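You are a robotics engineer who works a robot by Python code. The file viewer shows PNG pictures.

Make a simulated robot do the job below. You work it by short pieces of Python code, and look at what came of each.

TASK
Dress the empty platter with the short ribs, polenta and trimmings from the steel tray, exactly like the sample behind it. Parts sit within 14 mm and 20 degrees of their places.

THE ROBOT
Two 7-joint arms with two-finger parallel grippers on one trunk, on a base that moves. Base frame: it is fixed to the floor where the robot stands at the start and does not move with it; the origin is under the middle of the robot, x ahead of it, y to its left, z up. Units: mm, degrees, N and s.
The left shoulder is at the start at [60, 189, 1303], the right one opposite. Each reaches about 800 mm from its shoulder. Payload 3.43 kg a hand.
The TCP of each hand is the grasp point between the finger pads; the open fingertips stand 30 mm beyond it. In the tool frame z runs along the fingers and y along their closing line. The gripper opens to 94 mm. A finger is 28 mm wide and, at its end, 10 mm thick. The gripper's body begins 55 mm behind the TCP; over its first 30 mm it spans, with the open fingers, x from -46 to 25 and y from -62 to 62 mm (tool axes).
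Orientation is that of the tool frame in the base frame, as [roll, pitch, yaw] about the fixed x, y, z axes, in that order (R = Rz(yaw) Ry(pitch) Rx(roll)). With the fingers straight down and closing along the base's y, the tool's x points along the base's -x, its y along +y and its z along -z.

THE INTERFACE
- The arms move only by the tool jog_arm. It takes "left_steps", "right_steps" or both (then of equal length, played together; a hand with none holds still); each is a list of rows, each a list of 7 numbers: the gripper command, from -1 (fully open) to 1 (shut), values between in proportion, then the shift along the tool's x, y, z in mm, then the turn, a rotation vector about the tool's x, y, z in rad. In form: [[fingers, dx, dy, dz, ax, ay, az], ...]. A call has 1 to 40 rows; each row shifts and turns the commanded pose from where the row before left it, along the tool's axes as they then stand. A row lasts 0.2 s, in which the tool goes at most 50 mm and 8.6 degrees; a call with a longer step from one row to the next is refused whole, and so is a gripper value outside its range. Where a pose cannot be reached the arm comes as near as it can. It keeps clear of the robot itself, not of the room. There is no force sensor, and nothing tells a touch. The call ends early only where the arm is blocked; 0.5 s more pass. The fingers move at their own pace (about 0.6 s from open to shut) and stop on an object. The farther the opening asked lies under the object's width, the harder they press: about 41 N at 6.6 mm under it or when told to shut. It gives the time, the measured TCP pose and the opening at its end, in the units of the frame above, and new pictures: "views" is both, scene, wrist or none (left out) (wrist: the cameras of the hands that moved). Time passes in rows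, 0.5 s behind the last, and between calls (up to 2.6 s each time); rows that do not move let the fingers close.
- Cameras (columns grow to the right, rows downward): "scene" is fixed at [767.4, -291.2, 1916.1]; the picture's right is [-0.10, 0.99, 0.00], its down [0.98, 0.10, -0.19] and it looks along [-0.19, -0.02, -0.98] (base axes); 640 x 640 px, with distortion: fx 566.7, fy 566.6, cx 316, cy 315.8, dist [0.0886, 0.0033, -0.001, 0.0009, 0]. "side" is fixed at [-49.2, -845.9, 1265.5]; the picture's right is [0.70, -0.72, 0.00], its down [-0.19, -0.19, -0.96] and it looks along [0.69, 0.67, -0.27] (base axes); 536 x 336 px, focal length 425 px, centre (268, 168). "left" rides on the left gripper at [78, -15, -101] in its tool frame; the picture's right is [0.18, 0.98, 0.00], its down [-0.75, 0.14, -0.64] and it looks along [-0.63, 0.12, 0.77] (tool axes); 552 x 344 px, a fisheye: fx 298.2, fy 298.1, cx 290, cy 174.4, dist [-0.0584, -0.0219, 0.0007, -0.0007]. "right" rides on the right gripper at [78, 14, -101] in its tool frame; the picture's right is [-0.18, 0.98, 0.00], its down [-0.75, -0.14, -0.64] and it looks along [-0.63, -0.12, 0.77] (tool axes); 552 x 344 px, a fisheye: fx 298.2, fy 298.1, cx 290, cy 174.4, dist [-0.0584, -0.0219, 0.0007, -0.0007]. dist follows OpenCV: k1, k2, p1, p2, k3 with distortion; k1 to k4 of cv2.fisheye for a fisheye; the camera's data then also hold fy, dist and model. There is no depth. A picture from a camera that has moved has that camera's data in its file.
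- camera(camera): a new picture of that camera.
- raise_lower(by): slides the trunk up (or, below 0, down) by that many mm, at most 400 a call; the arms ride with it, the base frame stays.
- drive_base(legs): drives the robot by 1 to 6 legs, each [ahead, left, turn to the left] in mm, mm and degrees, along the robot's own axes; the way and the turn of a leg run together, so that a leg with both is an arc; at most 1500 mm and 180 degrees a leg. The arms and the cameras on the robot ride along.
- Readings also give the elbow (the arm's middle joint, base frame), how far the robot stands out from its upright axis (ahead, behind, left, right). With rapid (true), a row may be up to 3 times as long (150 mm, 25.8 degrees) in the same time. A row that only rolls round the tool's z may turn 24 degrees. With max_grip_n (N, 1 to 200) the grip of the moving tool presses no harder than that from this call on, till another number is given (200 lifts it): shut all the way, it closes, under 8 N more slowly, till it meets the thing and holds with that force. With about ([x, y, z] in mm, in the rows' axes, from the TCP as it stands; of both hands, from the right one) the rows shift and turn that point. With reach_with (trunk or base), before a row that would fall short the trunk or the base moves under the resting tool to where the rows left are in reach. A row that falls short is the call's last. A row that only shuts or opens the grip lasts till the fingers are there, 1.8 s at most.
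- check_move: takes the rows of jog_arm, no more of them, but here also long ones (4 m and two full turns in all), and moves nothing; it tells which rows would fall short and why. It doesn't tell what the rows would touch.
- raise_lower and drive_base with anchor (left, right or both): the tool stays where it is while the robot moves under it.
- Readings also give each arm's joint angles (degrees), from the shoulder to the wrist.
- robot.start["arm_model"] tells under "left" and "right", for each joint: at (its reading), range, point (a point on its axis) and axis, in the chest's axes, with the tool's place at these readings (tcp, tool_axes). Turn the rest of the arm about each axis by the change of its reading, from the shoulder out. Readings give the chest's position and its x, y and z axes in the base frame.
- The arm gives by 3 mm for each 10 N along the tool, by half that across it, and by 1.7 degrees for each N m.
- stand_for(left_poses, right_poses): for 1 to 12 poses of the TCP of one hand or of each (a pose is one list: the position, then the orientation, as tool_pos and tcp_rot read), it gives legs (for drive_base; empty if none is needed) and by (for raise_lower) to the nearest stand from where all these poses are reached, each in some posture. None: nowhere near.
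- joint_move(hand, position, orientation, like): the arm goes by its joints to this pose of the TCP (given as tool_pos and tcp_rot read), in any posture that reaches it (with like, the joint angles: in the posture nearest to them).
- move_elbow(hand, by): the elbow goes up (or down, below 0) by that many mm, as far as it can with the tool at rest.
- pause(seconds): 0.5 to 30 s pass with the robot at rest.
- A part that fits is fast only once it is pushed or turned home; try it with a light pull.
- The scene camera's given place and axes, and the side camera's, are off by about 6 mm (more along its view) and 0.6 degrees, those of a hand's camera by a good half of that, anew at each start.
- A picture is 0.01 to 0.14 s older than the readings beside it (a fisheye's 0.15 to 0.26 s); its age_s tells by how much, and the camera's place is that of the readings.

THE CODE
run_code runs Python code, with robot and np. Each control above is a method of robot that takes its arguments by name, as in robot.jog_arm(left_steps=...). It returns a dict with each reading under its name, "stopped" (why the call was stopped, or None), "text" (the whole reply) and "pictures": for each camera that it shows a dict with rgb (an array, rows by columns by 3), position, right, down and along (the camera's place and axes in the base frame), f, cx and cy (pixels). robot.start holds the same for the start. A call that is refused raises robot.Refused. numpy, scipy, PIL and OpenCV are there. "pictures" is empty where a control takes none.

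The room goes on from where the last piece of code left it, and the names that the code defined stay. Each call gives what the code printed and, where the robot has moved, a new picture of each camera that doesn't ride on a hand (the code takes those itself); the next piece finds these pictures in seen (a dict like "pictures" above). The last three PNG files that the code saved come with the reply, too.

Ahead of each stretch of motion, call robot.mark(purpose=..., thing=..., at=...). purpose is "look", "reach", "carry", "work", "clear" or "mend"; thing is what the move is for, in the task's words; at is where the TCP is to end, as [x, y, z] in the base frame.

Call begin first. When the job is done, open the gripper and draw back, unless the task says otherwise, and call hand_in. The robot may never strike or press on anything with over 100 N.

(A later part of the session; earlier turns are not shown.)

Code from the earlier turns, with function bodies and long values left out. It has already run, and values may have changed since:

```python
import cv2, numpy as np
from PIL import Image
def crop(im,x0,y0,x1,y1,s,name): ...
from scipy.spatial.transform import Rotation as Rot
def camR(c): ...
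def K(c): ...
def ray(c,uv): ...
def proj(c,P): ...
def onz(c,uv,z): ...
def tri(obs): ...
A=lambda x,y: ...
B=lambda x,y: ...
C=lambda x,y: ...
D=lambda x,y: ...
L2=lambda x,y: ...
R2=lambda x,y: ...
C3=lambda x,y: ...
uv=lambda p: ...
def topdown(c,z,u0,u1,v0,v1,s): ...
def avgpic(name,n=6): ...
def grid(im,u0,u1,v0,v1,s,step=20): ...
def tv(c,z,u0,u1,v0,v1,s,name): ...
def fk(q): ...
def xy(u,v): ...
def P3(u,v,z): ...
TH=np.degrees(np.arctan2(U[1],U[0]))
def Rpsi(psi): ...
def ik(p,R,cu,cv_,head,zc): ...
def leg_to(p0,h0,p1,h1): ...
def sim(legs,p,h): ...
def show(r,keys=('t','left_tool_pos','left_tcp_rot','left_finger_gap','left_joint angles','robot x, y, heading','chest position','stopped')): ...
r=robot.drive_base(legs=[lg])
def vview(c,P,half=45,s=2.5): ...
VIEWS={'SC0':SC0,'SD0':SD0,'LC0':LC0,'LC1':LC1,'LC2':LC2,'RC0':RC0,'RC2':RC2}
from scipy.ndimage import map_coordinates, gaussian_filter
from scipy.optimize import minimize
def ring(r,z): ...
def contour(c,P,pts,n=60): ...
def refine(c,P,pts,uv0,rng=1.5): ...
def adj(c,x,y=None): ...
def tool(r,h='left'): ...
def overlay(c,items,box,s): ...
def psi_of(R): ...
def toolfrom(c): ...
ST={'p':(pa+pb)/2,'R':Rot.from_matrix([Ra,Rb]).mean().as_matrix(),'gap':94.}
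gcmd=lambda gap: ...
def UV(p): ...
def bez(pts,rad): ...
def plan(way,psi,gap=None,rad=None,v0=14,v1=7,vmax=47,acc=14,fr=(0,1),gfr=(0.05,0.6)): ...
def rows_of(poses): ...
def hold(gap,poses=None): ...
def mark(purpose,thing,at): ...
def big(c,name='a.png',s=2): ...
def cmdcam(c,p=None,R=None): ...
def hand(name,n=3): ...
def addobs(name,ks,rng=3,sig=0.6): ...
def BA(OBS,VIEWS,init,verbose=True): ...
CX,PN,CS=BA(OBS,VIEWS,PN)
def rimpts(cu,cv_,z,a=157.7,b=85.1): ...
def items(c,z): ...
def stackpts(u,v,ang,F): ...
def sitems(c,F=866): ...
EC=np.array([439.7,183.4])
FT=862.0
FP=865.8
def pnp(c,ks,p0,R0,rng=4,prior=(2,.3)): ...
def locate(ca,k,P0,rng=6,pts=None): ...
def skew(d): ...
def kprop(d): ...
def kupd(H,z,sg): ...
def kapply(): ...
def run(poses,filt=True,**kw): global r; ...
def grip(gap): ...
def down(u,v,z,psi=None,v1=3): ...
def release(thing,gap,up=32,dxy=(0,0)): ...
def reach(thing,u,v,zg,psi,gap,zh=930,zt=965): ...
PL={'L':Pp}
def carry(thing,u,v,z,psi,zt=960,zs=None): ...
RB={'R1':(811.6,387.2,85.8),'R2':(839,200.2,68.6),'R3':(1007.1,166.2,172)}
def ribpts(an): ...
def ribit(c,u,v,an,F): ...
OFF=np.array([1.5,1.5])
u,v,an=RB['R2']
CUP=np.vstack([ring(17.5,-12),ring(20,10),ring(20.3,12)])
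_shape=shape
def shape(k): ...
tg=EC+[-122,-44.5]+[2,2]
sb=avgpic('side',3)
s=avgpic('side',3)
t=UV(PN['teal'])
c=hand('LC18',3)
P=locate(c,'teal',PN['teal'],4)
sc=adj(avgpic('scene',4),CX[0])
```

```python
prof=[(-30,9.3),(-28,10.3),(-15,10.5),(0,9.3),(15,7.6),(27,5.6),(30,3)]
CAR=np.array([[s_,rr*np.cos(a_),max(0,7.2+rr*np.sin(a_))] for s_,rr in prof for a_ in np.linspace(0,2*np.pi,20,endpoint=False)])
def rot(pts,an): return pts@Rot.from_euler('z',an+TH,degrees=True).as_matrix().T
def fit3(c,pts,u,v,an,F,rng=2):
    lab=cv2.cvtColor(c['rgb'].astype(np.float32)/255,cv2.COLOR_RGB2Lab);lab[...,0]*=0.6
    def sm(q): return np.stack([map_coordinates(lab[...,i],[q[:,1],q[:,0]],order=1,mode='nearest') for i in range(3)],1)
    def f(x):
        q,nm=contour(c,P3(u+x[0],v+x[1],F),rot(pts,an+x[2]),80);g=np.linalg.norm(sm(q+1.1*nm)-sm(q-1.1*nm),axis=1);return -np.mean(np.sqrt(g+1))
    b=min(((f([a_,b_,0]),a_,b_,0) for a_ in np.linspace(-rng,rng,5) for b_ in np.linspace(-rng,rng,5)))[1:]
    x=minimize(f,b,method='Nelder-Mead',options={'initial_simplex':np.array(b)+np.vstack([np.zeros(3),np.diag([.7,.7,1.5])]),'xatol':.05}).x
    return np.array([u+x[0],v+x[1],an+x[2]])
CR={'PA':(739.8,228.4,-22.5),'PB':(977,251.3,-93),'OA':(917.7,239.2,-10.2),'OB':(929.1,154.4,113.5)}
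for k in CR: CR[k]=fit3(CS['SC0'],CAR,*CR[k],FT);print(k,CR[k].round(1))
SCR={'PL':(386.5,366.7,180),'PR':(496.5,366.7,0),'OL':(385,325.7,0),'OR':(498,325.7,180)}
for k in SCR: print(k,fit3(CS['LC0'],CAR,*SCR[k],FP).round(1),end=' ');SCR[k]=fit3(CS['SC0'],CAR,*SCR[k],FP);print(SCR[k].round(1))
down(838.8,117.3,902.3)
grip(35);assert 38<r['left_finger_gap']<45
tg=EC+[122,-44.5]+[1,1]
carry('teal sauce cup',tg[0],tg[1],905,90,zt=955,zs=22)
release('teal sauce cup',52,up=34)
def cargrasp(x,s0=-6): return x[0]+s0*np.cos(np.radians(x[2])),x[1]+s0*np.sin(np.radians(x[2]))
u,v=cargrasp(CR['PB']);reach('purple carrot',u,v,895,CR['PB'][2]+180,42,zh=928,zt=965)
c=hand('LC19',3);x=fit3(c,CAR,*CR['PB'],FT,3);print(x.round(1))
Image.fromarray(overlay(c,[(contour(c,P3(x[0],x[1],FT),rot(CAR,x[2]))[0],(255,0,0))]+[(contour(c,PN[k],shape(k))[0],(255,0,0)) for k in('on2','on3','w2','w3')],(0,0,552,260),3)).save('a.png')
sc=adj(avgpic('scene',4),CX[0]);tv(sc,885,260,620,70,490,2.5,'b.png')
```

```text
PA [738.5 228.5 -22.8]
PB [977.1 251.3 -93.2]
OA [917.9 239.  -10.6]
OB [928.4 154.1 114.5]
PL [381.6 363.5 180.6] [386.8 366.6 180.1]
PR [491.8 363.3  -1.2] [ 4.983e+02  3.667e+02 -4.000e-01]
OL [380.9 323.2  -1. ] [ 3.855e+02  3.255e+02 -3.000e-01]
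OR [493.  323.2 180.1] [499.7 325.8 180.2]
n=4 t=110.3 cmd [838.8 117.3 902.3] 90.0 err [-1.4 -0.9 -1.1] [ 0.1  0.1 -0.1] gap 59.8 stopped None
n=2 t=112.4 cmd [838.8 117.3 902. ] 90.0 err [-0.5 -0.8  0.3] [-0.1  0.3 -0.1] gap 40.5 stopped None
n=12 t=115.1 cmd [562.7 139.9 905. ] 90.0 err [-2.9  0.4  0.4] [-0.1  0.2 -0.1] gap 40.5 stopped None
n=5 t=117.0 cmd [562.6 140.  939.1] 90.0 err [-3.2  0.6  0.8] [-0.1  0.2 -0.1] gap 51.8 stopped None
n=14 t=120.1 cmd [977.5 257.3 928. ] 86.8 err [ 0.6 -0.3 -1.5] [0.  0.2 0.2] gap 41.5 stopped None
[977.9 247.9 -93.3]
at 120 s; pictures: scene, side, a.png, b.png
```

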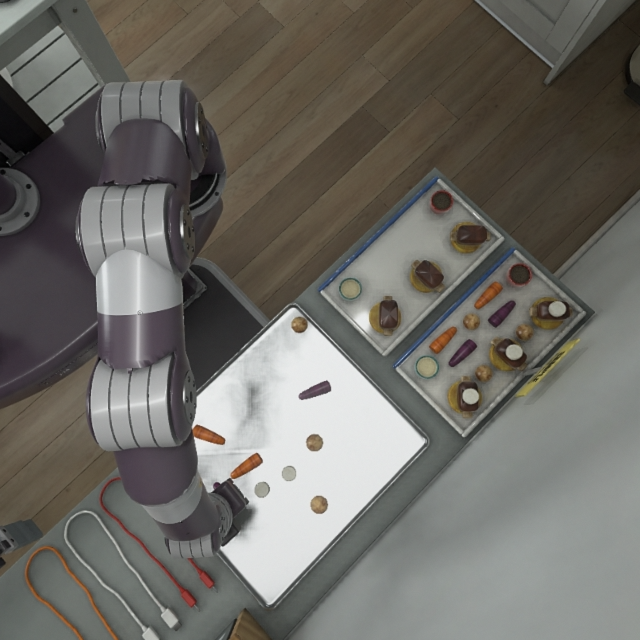

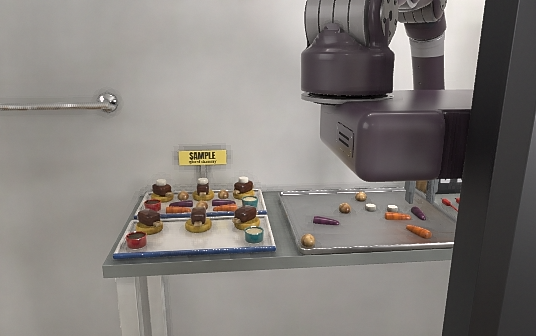

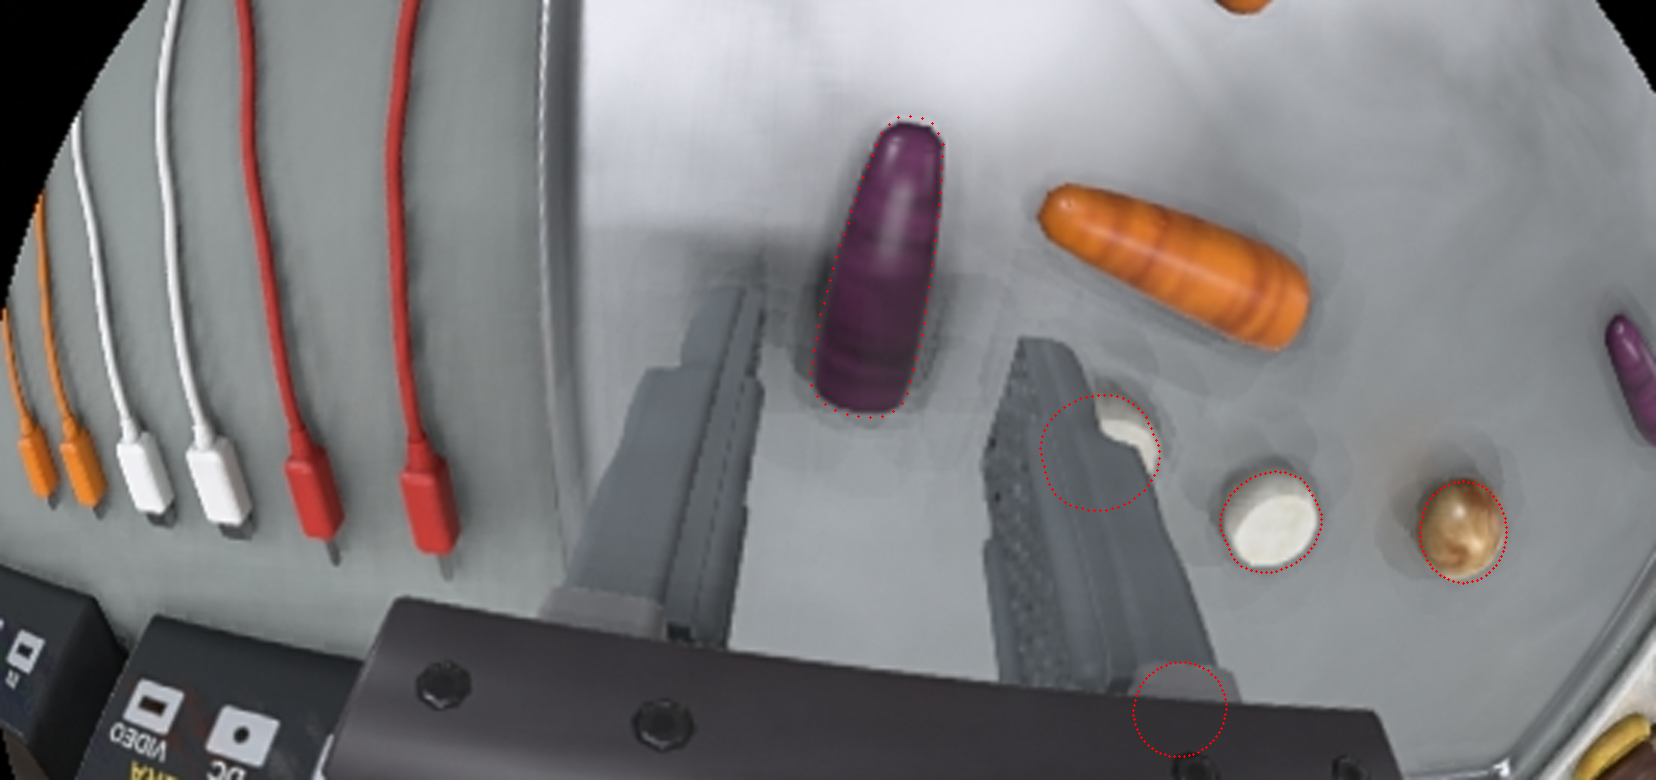

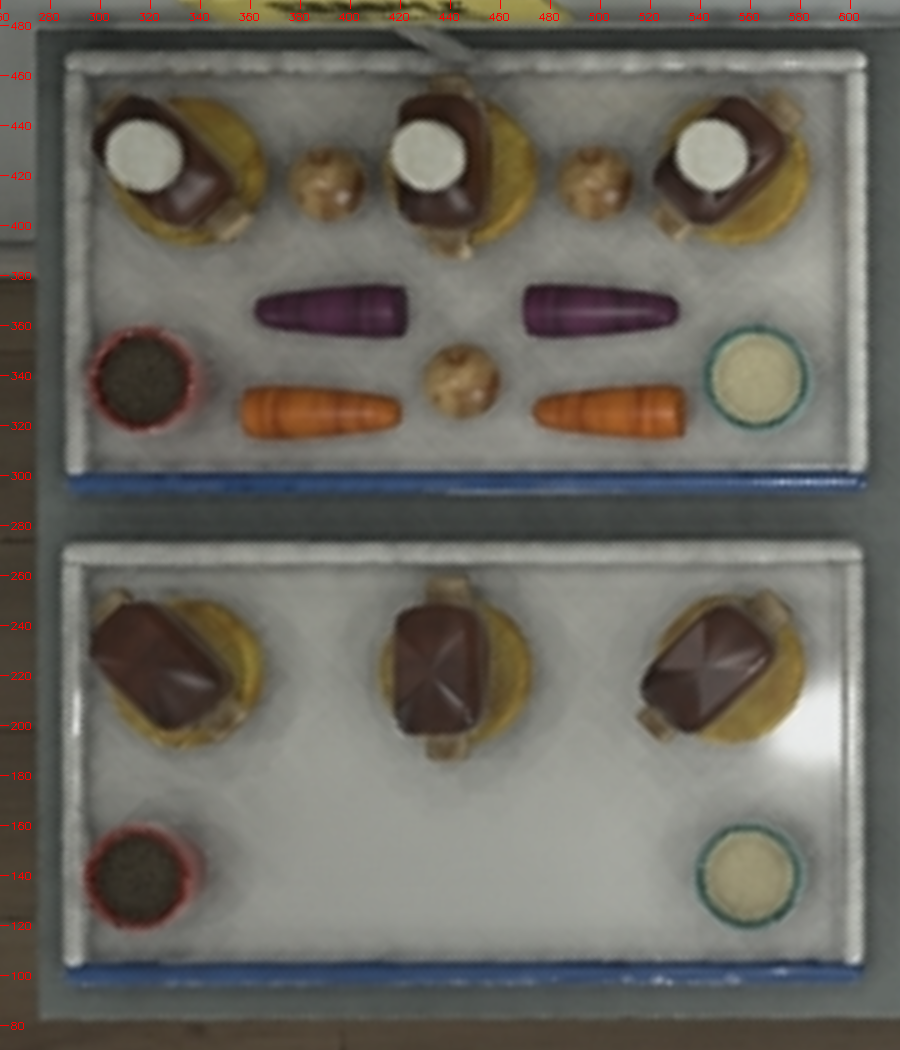

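```python
def carm(za,zt,sc_=1): return np.array([[s_*sc_,rr*np.cos(a_),max(0,za+(zt-za)*(s_+30)/60+rr*np.sin(a_))] for s_,rr in prof for a_ in np.linspace(0,2*np.pi,20,endpoint=False)])
def scorer(c):
    lab=cv2.cvtColor(c['rgb'].astype(np.float32)/255,cv2.COLOR_RGB2Lab);lab[...,0]*=0.6
    def sm(q): return np.stack([map_coordinates(lab[...,i],[q[:,1],q[:,0]],order=1,mode='nearest') for i in range(3)],1)
    def f(P,pts):
        q,nm=contour(c,P,pts,80);return np.mean(np.sqrt(np.linalg.norm(sm(q+1.1*nm)-sm(q-1.1*nm),axis=1)+1))
    return f
ca,pe,Re=pnp(VIEWS['LC19'],['w2','on2'],ST['p'],ST['R'],2)
cl=[CS['SC0'],CS['SD0'],ca,CS['LC2']];fs=[scorer(c_) for c_ in cl]
x0=np.r_[CR['OA'],6,5,1]
x=minimize(lambda x:-sum(f(P3(x[0],x[1],FT),rot(carm(*x[3:]),x[2])) for f in fs),x0,method='Nelder-Mead',options={'initial_simplex':x0+np.vstack([np.zeros(6),np.diag([1,1,1,-2,-2,.02])]),'xatol':.03}).x
print(x.round(2));CAR=carm(*x[3:])
ims=[]
for c_ in cl:
    q=contour(c_,P3(x[0],x[1],FT),rot(CAR,x[2]))[0];m=q.mean(0).astype(int);w=int(np.ptp(q,axis=0).max()*.7)
    ims.append(cv2.resize(overlay(c_,[(q,(0,255,0))],(m[0]-w,m[1]-w,m[0]+w,m[1]+w),max(1,400//(2*w))),(400,400)))
Image.fromarray(np.hstack(ims)).save('a.png')
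xh=fit3(c,CAR,*CR['PB'],FT,3);print(xh.round(1))
for k in SCR: print(k,fit3(CS['LC0'],CAR,*SCR[k],FP).round(1),fit3(CS['SC0'],CAR,*SCR[k],FP).round(1))
```

```text
w2 [-0.   -0.7  -0.08]; on2 [-0.55 -1.5  -0.03]; 
pose [977.8 257.5 928.5] [ 0.18  0.09  0.68  0.07  0.07 -0.05] [-0.2 -0.4  0.3  0.6]
[918.7  238.63 -10.69   3.3    2.95   1.  ]
[977.6 249.6 -93.2]
PL [383.7 365.9 180.3] [385.8 367.  180.1]
PR [494.1 365.7  -0.6] [ 4.971e+02  3.671e+02 -4.000e-01]
OL [382.  325.   -0.9] [ 3.840e+02  3.257e+02 -2.000e-01]
OR [496.3 325.1 180.1] [499.  326.  180.2]
at 120 s; pictures: a.png
```

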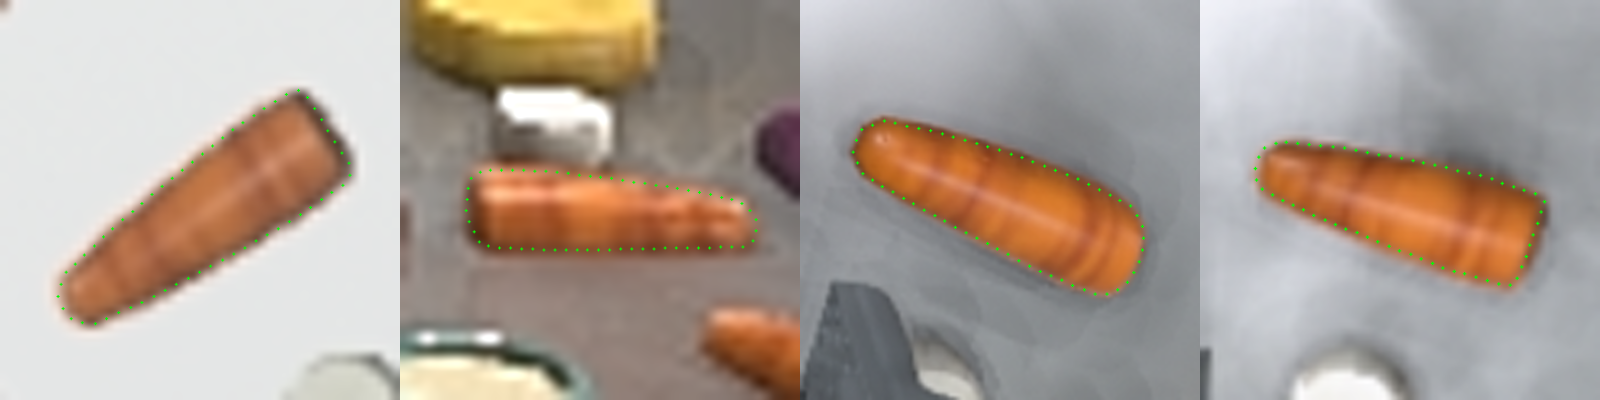

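```python
def down(u,v,z,psi=None,v1=3,gap=None):
    a=UV(ST['p']);run(plan([(u,v,z+0.55*(a[2]-z)),(u,v,z)],ST['psi'] if psi is None else psi,gap=gap,rad=[(8,8)],v0=8,v1=v1),filt=False)
for k in CR: CR[k]=fit3(CS['SC0'],CAR,*CR[k],FT)
u,v=cargrasp(xh);down(u,v,893.6,gap=34)
grip(14);print(r['left_finger_gap']);assert 17<r['left_finger_gap']<24
c=hand('t',2);x=fit3(c,CAR,*xh,FT,2);a=UV(ST['p']);print(x.round(1),a.round(1))
Image.fromarray(overlay(c,[(contour(c,P3(x[0],x[1],FT),rot(CAR,x[2]))[0],(255,0,0))],(150,40,450,240),4)).save('a.png')
def inhand(x):
    a=UV(ST['p']);d=x[:2]-a[:2];h=np.radians(ST['psi'])
    return np.array([d[0]*np.cos(h)+d[1]*np.sin(h),-d[0]*np.sin(h)+d[1]*np.cos(h),x[2]-ST['psi']])
ih=inhand(x);print(ih)
tg=EC+[-55.7,-16.4]+[2,1]
carry('purple carrot',tg[0]-ih[0],tg[1]-ih[1],897.2,0,zt=965,zs=32)
cb=hand('t',2);sb=avgpic('side',3)
release('purple carrot',28,up=34)
c=hand('t',2);s=avgpic('side',3)
Image.fromarray(np.vstack([overlay(cb,[],(100,20,500,240),3),overlay(c,[],(100,20,500,240),3)])).save('b.png')
Image.fromarray(np.hstack([overlay(sb,[],(135,200,205,260),10),overlay(s,[],(135,200,205,260),10)])).save('c.png')
```

```text
n=4 t=121.5 cmd [977.9 255.6 893.6] 86.8 err [-2.8 -1.2  0.9] [-0.1  0.  -0. ] gap 33.8 stopped None
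n=2 t=123.0 cmd [977.9 255.6 893.3] 86.8 err [-3.1 -0.8  1.2] [ 0.1 -0.  -0. ] gap 21.8 stopped None
21.8
[978.2 250.7 -91.4] [977.9 255.6 893.3]
[  -4.86030972   -0.56640832 -178.24694024]
n=20 t=127.3 cmd [390.9 168.6 897.2] 0.0 err [-3.5 -0.7  0.9] [0.  0.  0.1] gap 21.7 stopped None
n=5 t=129.8 cmd [390.7 168.5 931.4] 0.0 err [-3.3 -0.5 -1.1] [-0.1 -0.   0.1] gap 28.2 stopped None
at 130 s; pictures: scene, side, a.png, b.png, c.png
```

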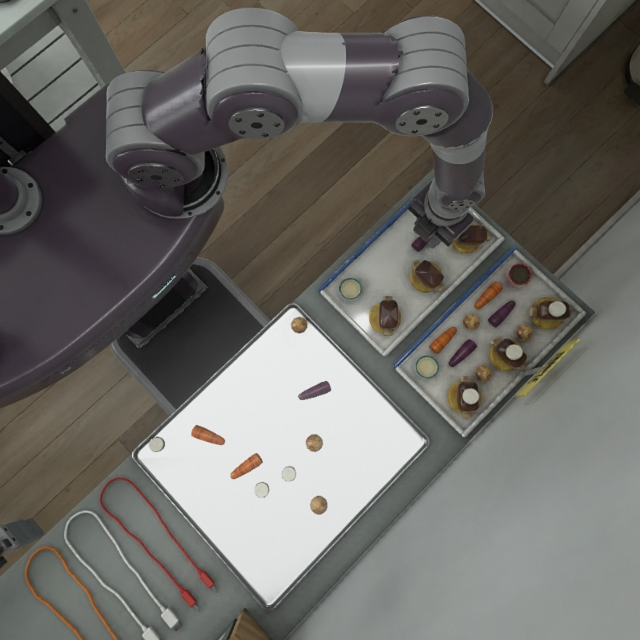

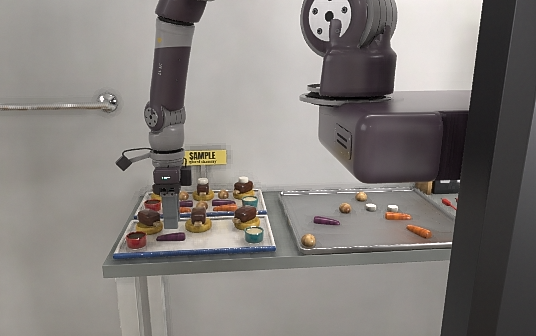

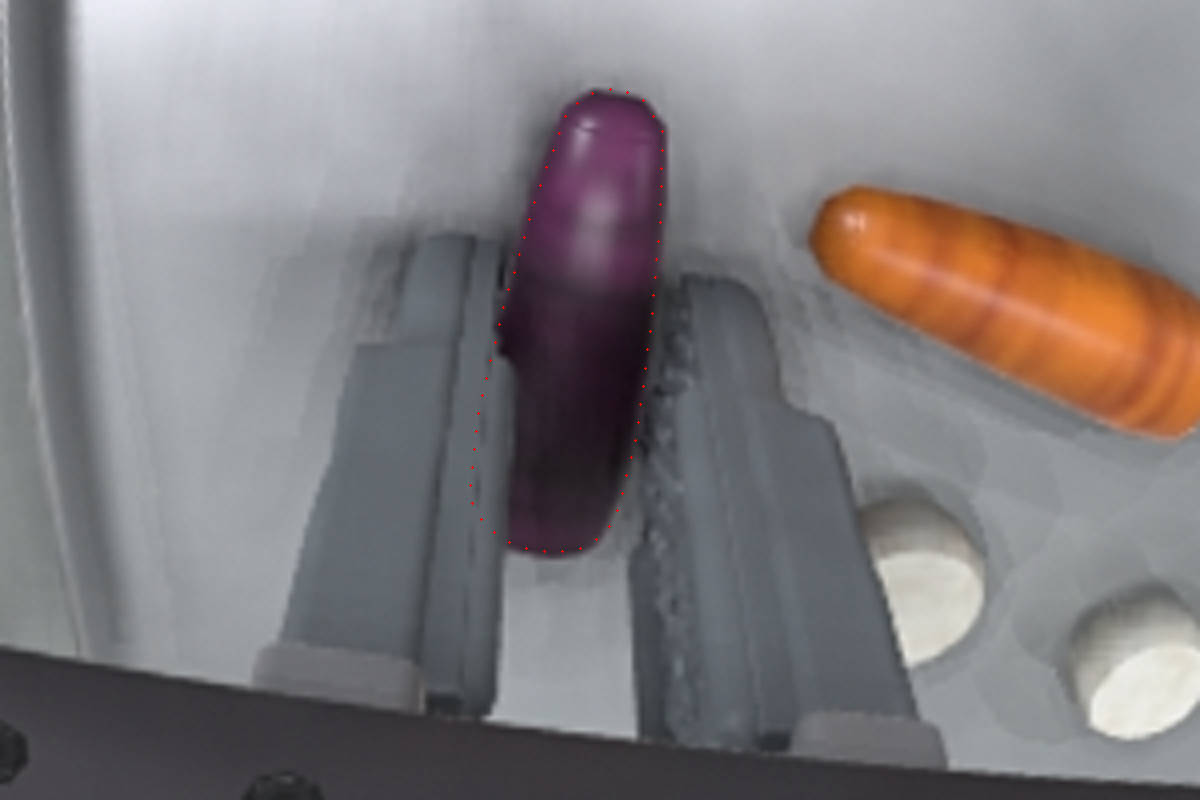

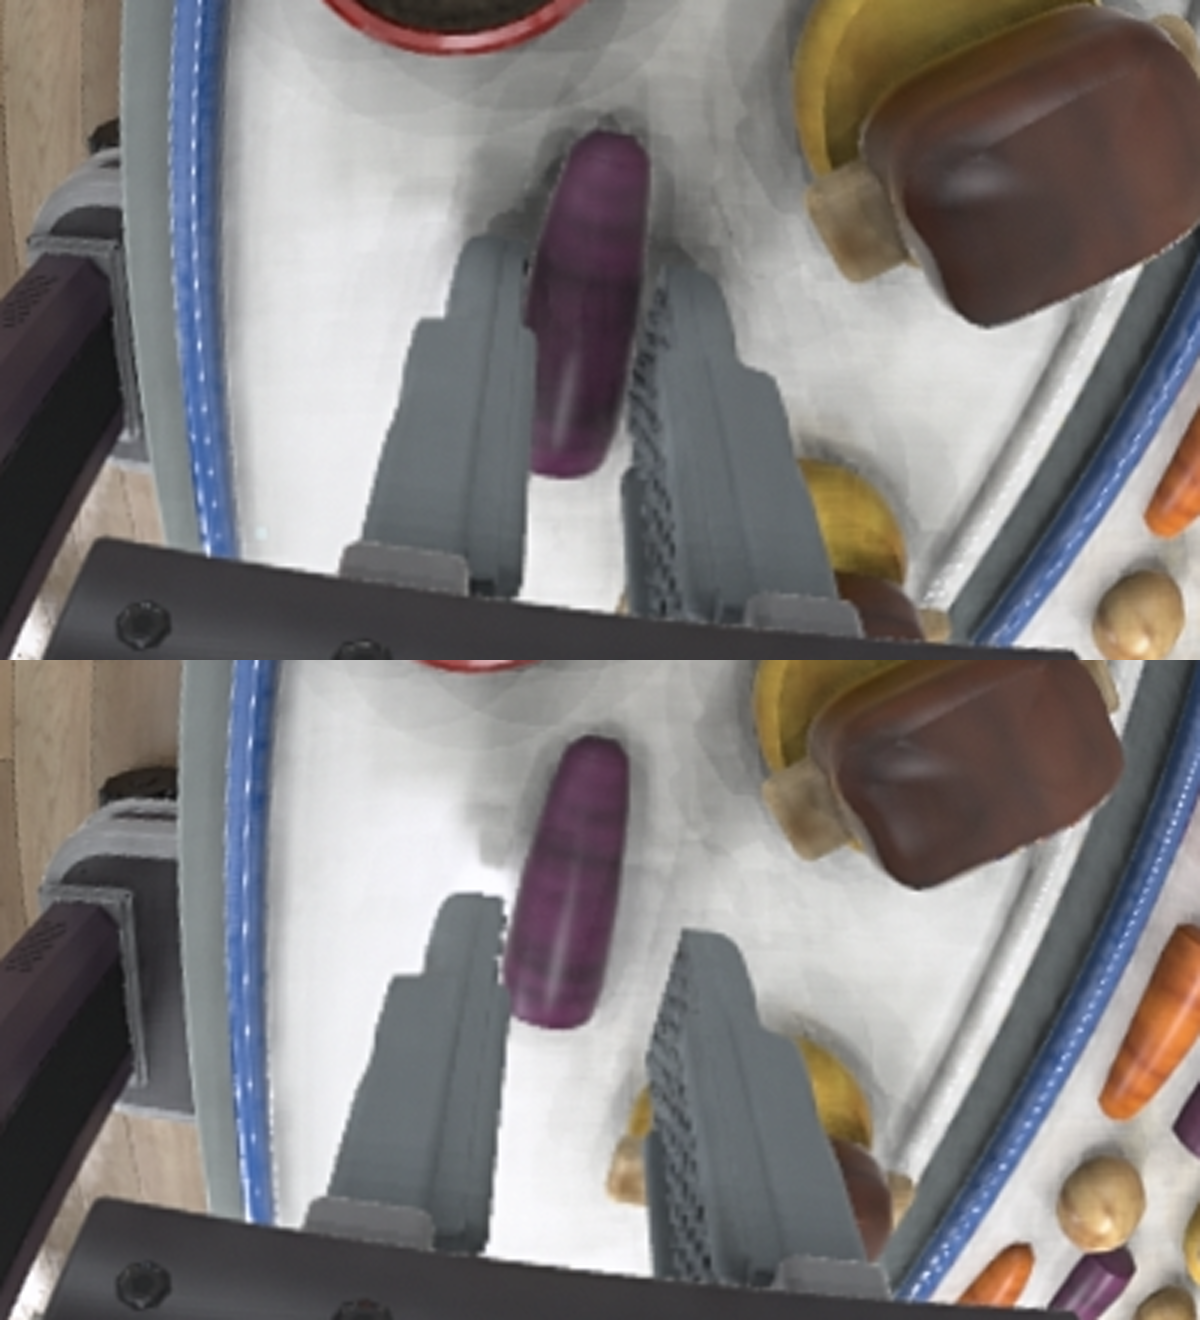

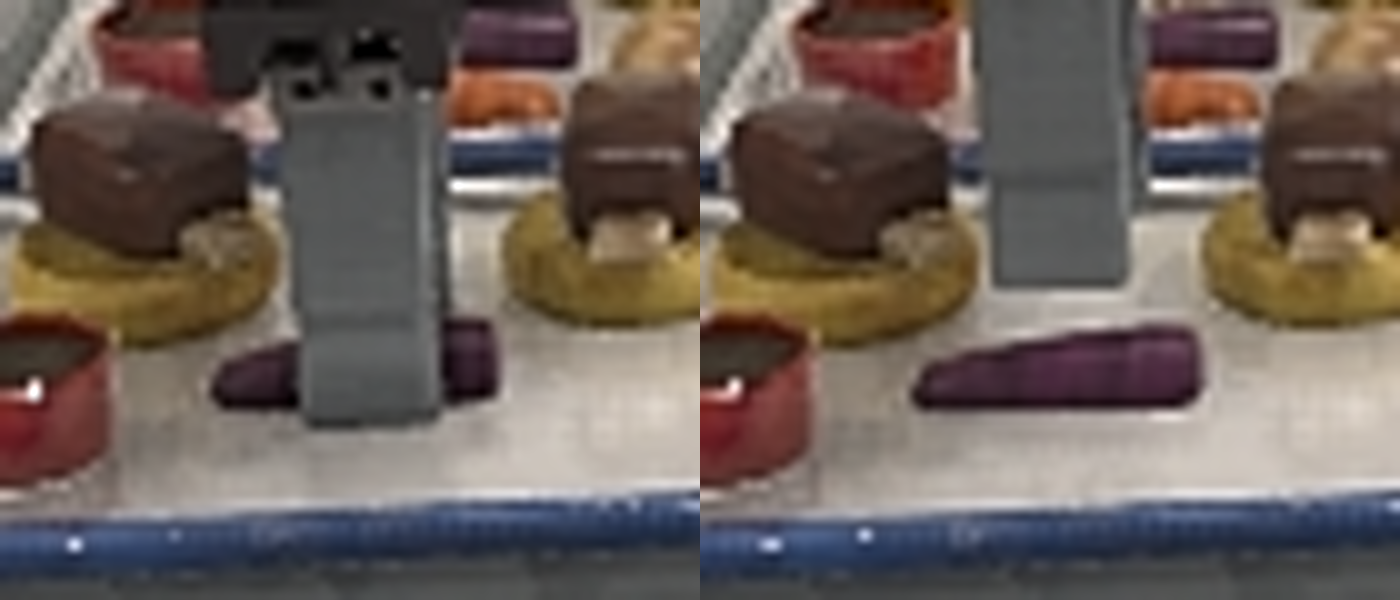

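```python
u,v=cargrasp(CR['PA']);reach('purple carrot',u,v,893.6,CR['PA'][2],36,zh=928,zt=962)
c=hand('LC20',3);xh=fit3(c,CAR,*CR['PA'],FT,3);print(xh.round(1),CR['PA'].round(1))
Image.fromarray(overlay(c,[(contour(c,P3(xh[0],xh[1],FT),rot(CAR,xh[2]))[0],(255,0,0))]+[(contour(c,PN[k],shape(k))[0],(255,0,0)) for k in('on1','on2','on3','w2','w3')],(0,0,552,260),3)).save('a.png')
sc=adj(avgpic('scene',4),CX[0]);tv(sc,872,260,620,70,490,2.5,'b.png')
print(fit3(sc,CAR,384,167,180,FP).round(1))
```

```text
n=12 t=132.7 cmd [732.8 230.7 928. ] -23.1 err [-2.  -0.5  0.6] [0.1 0.2 0.2] gap 36.2 stopped None
[740.6 228.3 -22.4] [738.3 228.4 -23.1]
[382.6 166.5 180.8]
at 133 s; pictures: scene, side, a.png, b.png
```

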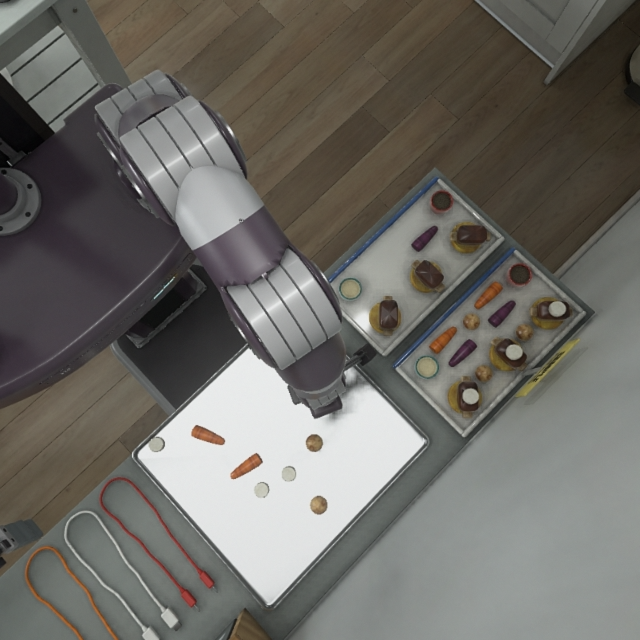

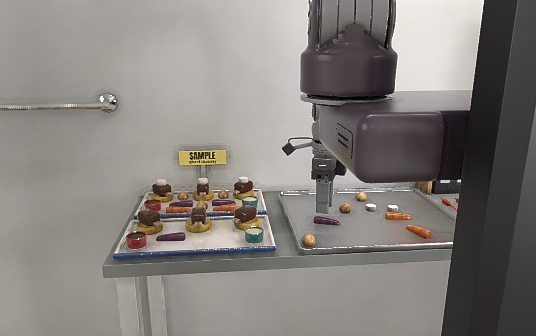

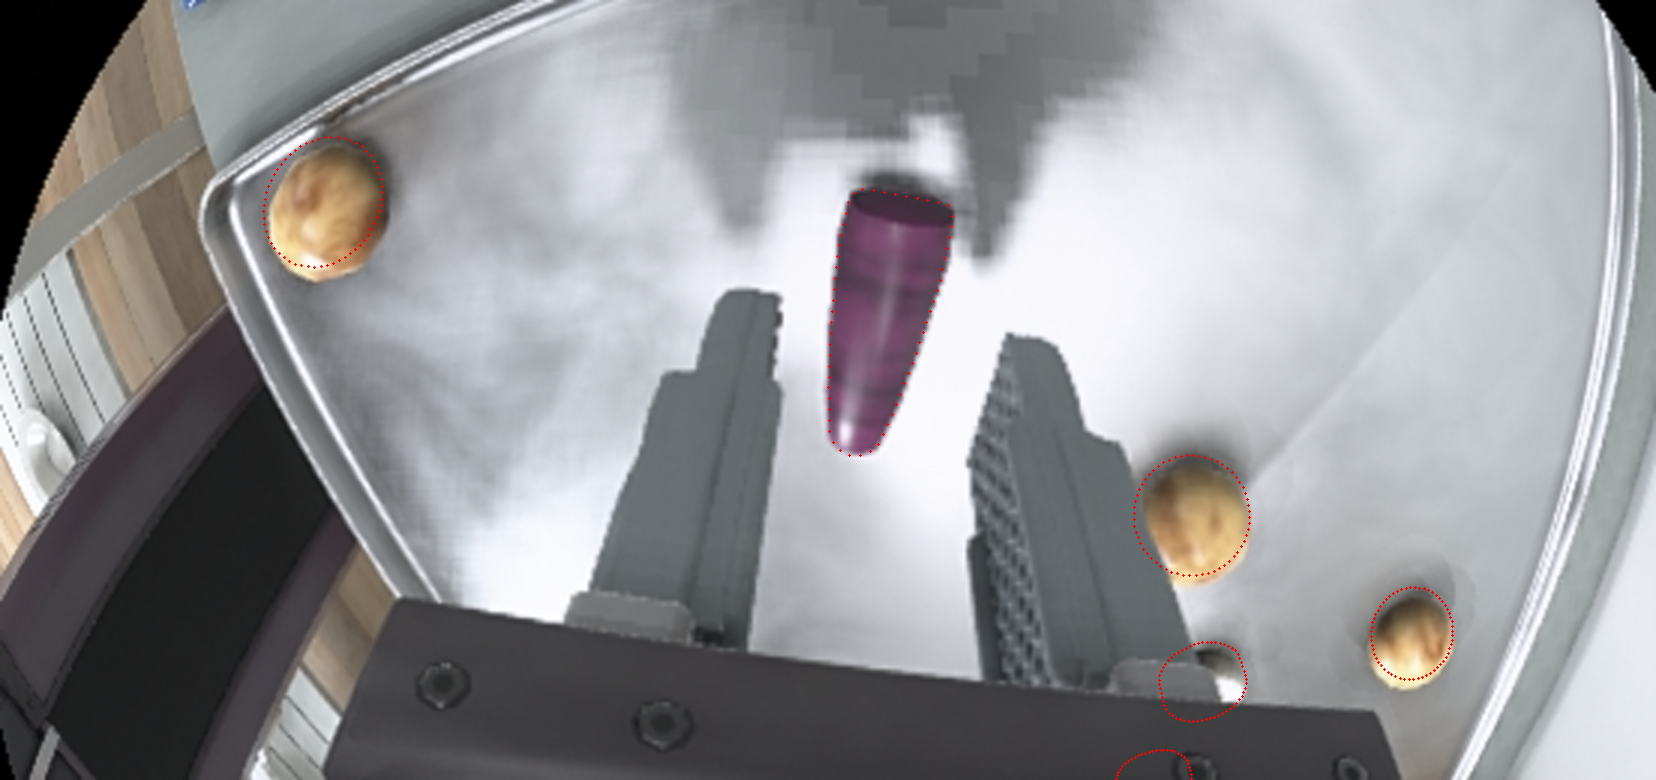

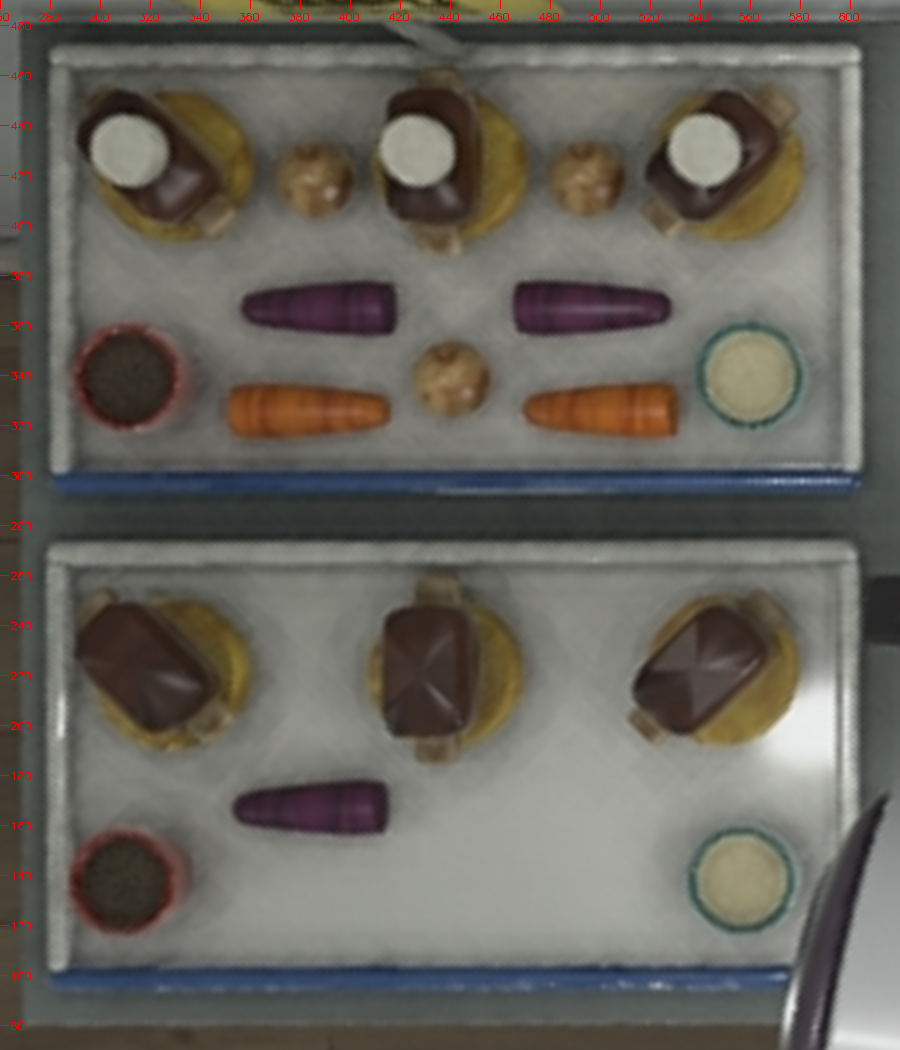

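```python
u,v=cargrasp(xh);down(u,v,894,psi=xh[2])
grip(14);assert 17<r['left_finger_gap']<24
c=hand('t',2);x=fit3(c,CAR,*xh,FT,2);ih=inhand(x);print(ih.round(1))
OFF0=np.array([3.2,1.3])
tg=EC+[56,-16.4]+OFF0
carry('purple carrot',tg[0]-ih[0],tg[1]-ih[1],897.3,0,zt=962,zs=32)
release('purple carrot',28,up=34)
t=UV(PN['on3']);reach('onion',t[0],t[1],894,0,46,zh=930,zt=968)
ON=np.vstack([ring(15*np.cos(a_),max(-7,15*np.sin(a_))) for a_ in np.linspace(-.48,1.5,15)])
_shape2=shape
def shape(k): return ON if 'on' in k else _shape2(k)
c=hand('LC21',3);P=locate(c,'on3',PN['on3'],4)
Image.fromarray(overlay(c,[(contour(c,P,ON)[0],(255,0,0))]+[(contour(c,PN[k],shape(k))[0],(255,0,0)) for k in('on2','w2','w3')],(0,0,552,260),3)).save('a.png')
sc=adj(avgpic('scene',4),CX[0]);tv(sc,872,260,620,70,490,2.5,'b.png')
print(fit3(sc,CAR,495.7,167,0,FP).round(1))
```

```text
n=4 t=133.8 cmd [735.1 230.6 894. ] -22.4 err [-1.6 -1.4  0.8] [-0.   0.2  0. ] gap 36.1 stopped None
n=2 t=135.4 cmd [735.1 230.6 893.7] -22.4 err [-1.  -1.   0.3] [ 0.1  0.2 -0.2] gap 21.4 stopped None
[ 5.8 -0.3 -0.6]
n=12 t=138.2 cmd [493.1 168.6 897.3] 0.0 err [-0.7  0.4  0.1] [-0.   0.2  0.1] gap 21.4 stopped None
n=5 t=140.4 cmd [493.2 168.7 931.4] 0.0 err [-0.9 -1.5  0.5] [-0.1  0.2  0.1] gap 33.0 stopped None
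n=14 t=144.3 cmd [868.6 374.7 930. ] 0.0 err [ 0.3  0.4 -2. ] [-0.  -0.   0.2] gap 45.8 stopped None
on3 [868.7 373.4 869.2] [0.   0.   0.02]
[497.9 168.7  -1.2]
at 144 s; pictures: scene, side, a.png, b.png
```

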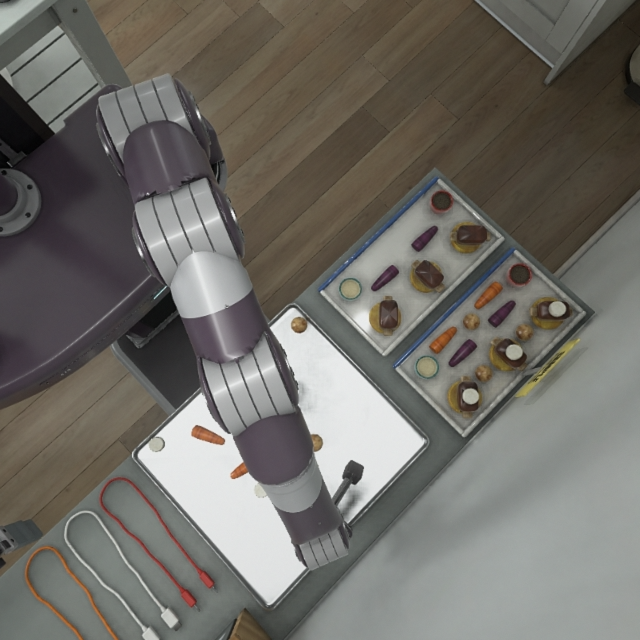

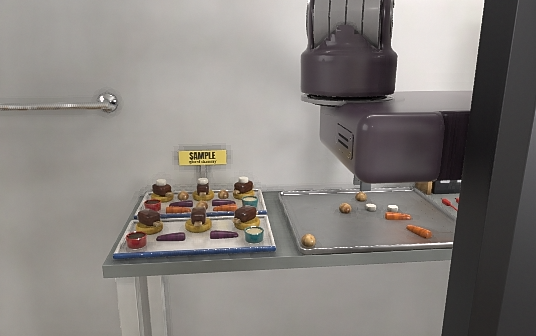

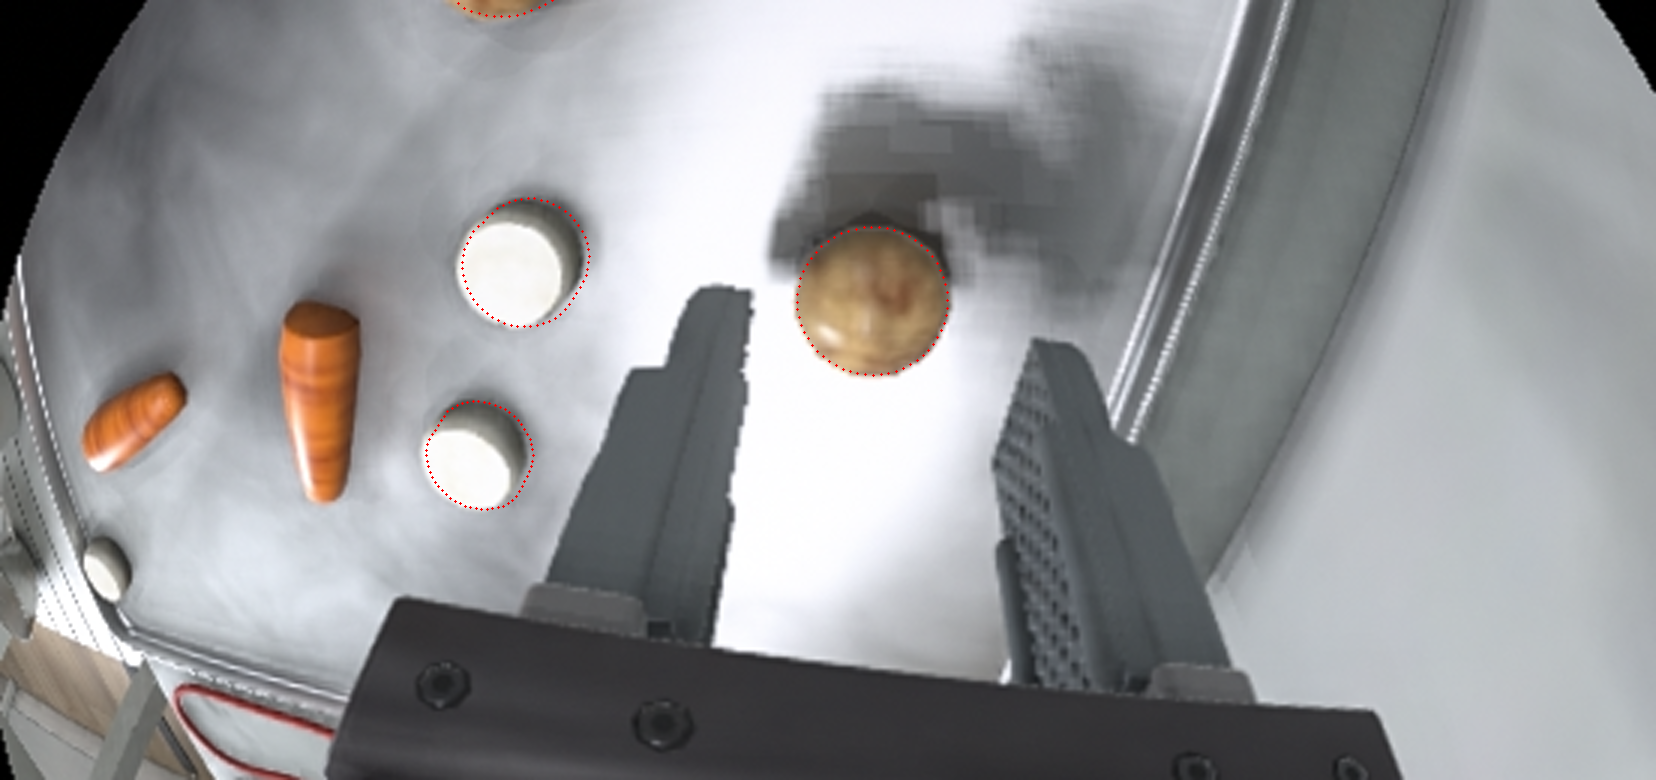

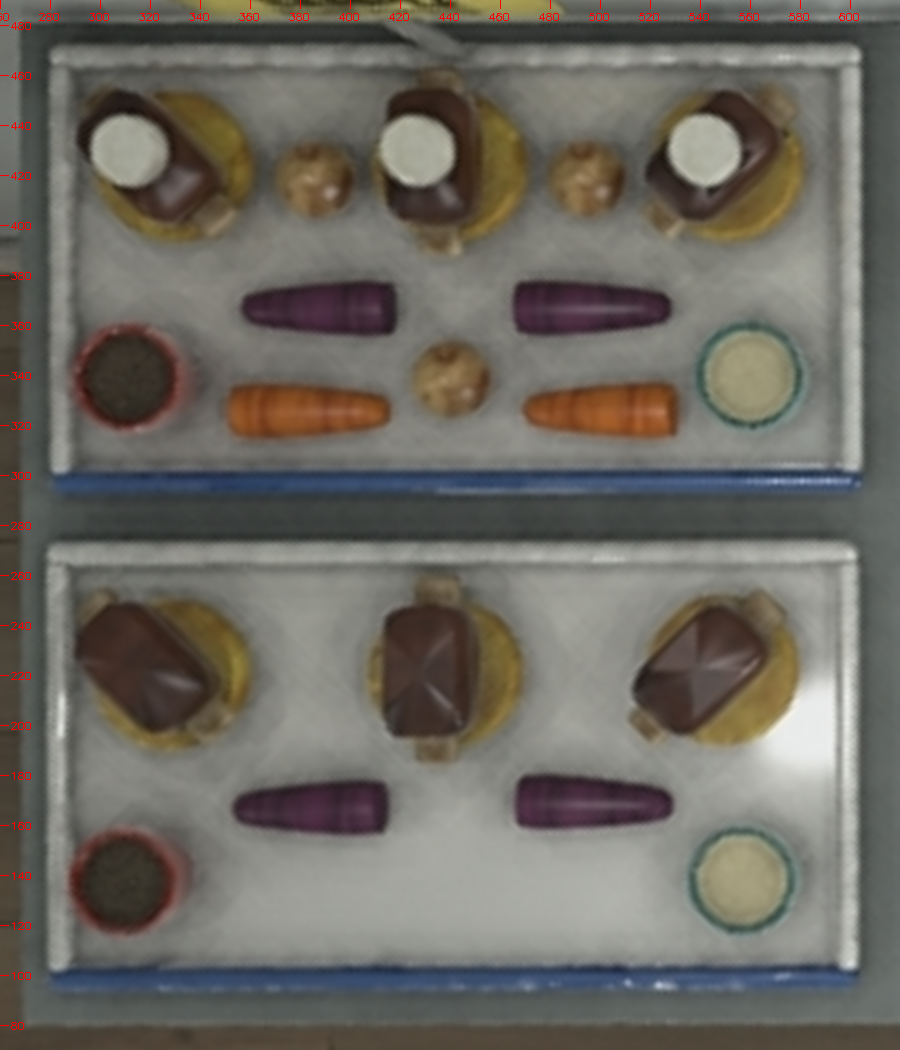

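```python
t=UV(P);down(t[0],t[1],895.0)
grip(23);assert 26<r['left_finger_gap']<33
OFF0=np.array([1.8,0.8])
tg=EC+[-54.3,35.1]+OFF0+[.5,.5]
carry('onion',tg[0],tg[1],898.2,0,zt=975,zs=45)
sb=avgpic('side',3)
release('onion',39,up=45)
s=avgpic('side',3)
Image.fromarray(np.hstack([overlay(sb,[],(135,190,205,250),10),overlay(s,[],(135,190,205,250),10)])).save('c.png')
t=UV(PN['on2']);reach('onion',t[0],t[1],895,0,46,zh=930,zt=972)
c=hand('LC22',3);P=locate(c,'on2',PN['on2'],4)
Image.fromarray(overlay(c,[(contour(c,P,ON)[0],(255,0,0))]+[(contour(c,PN[k],shape(k))[0],(255,0,0)) for k in('on1','w2','w3')],(0,0,552,260),3)).save('a.png')
sc=adj(avgpic('scene',4),CX[0]);tv(sc,872,260,620,70,490,2.5,'b.png')
locate(sc,'on',P3(385.4,218.5,872.8),2)
```

```text
n=4 t=145.5 cmd [868.7 373.4 895. ] 0.0 err [-2.7  1.1  0.5] [-0.  -0.   0.2] gap 45.8 stopped None
n=2 t=147.4 cmd [868.7 373.4 894.7] 0.0 err [-2.8  0.8  0.4] [-0.2  0.1  0.3] gap 29.4 stopped None
n=18 t=151.9 cmd [387.7 219.8 898.2] 0.0 err [-3.6 -1.7  0.1] [0.1 0.  0.2] gap 29.0 stopped None
n=5 t=154.3 cmd [387.5 219.6 943.3] 0.0 err [-3.  -2.9  0.4] [ 0.1 -0.1  0.2] gap 38.8 stopped None
n=13 t=158.0 cmd [801.5 294.  930. ] 0.0 err [-1.5  0.5 -0.6] [0.  0.  0.2] gap 46.0 stopped None
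on2 [802.5 294.  869.2] [-0.    0.    0.01]
on [385.3 218.8 872.8] [ 0.06 -0.03 -0.04]
at 158 s; pictures: scene, side, c.png, a.png, b.png
```

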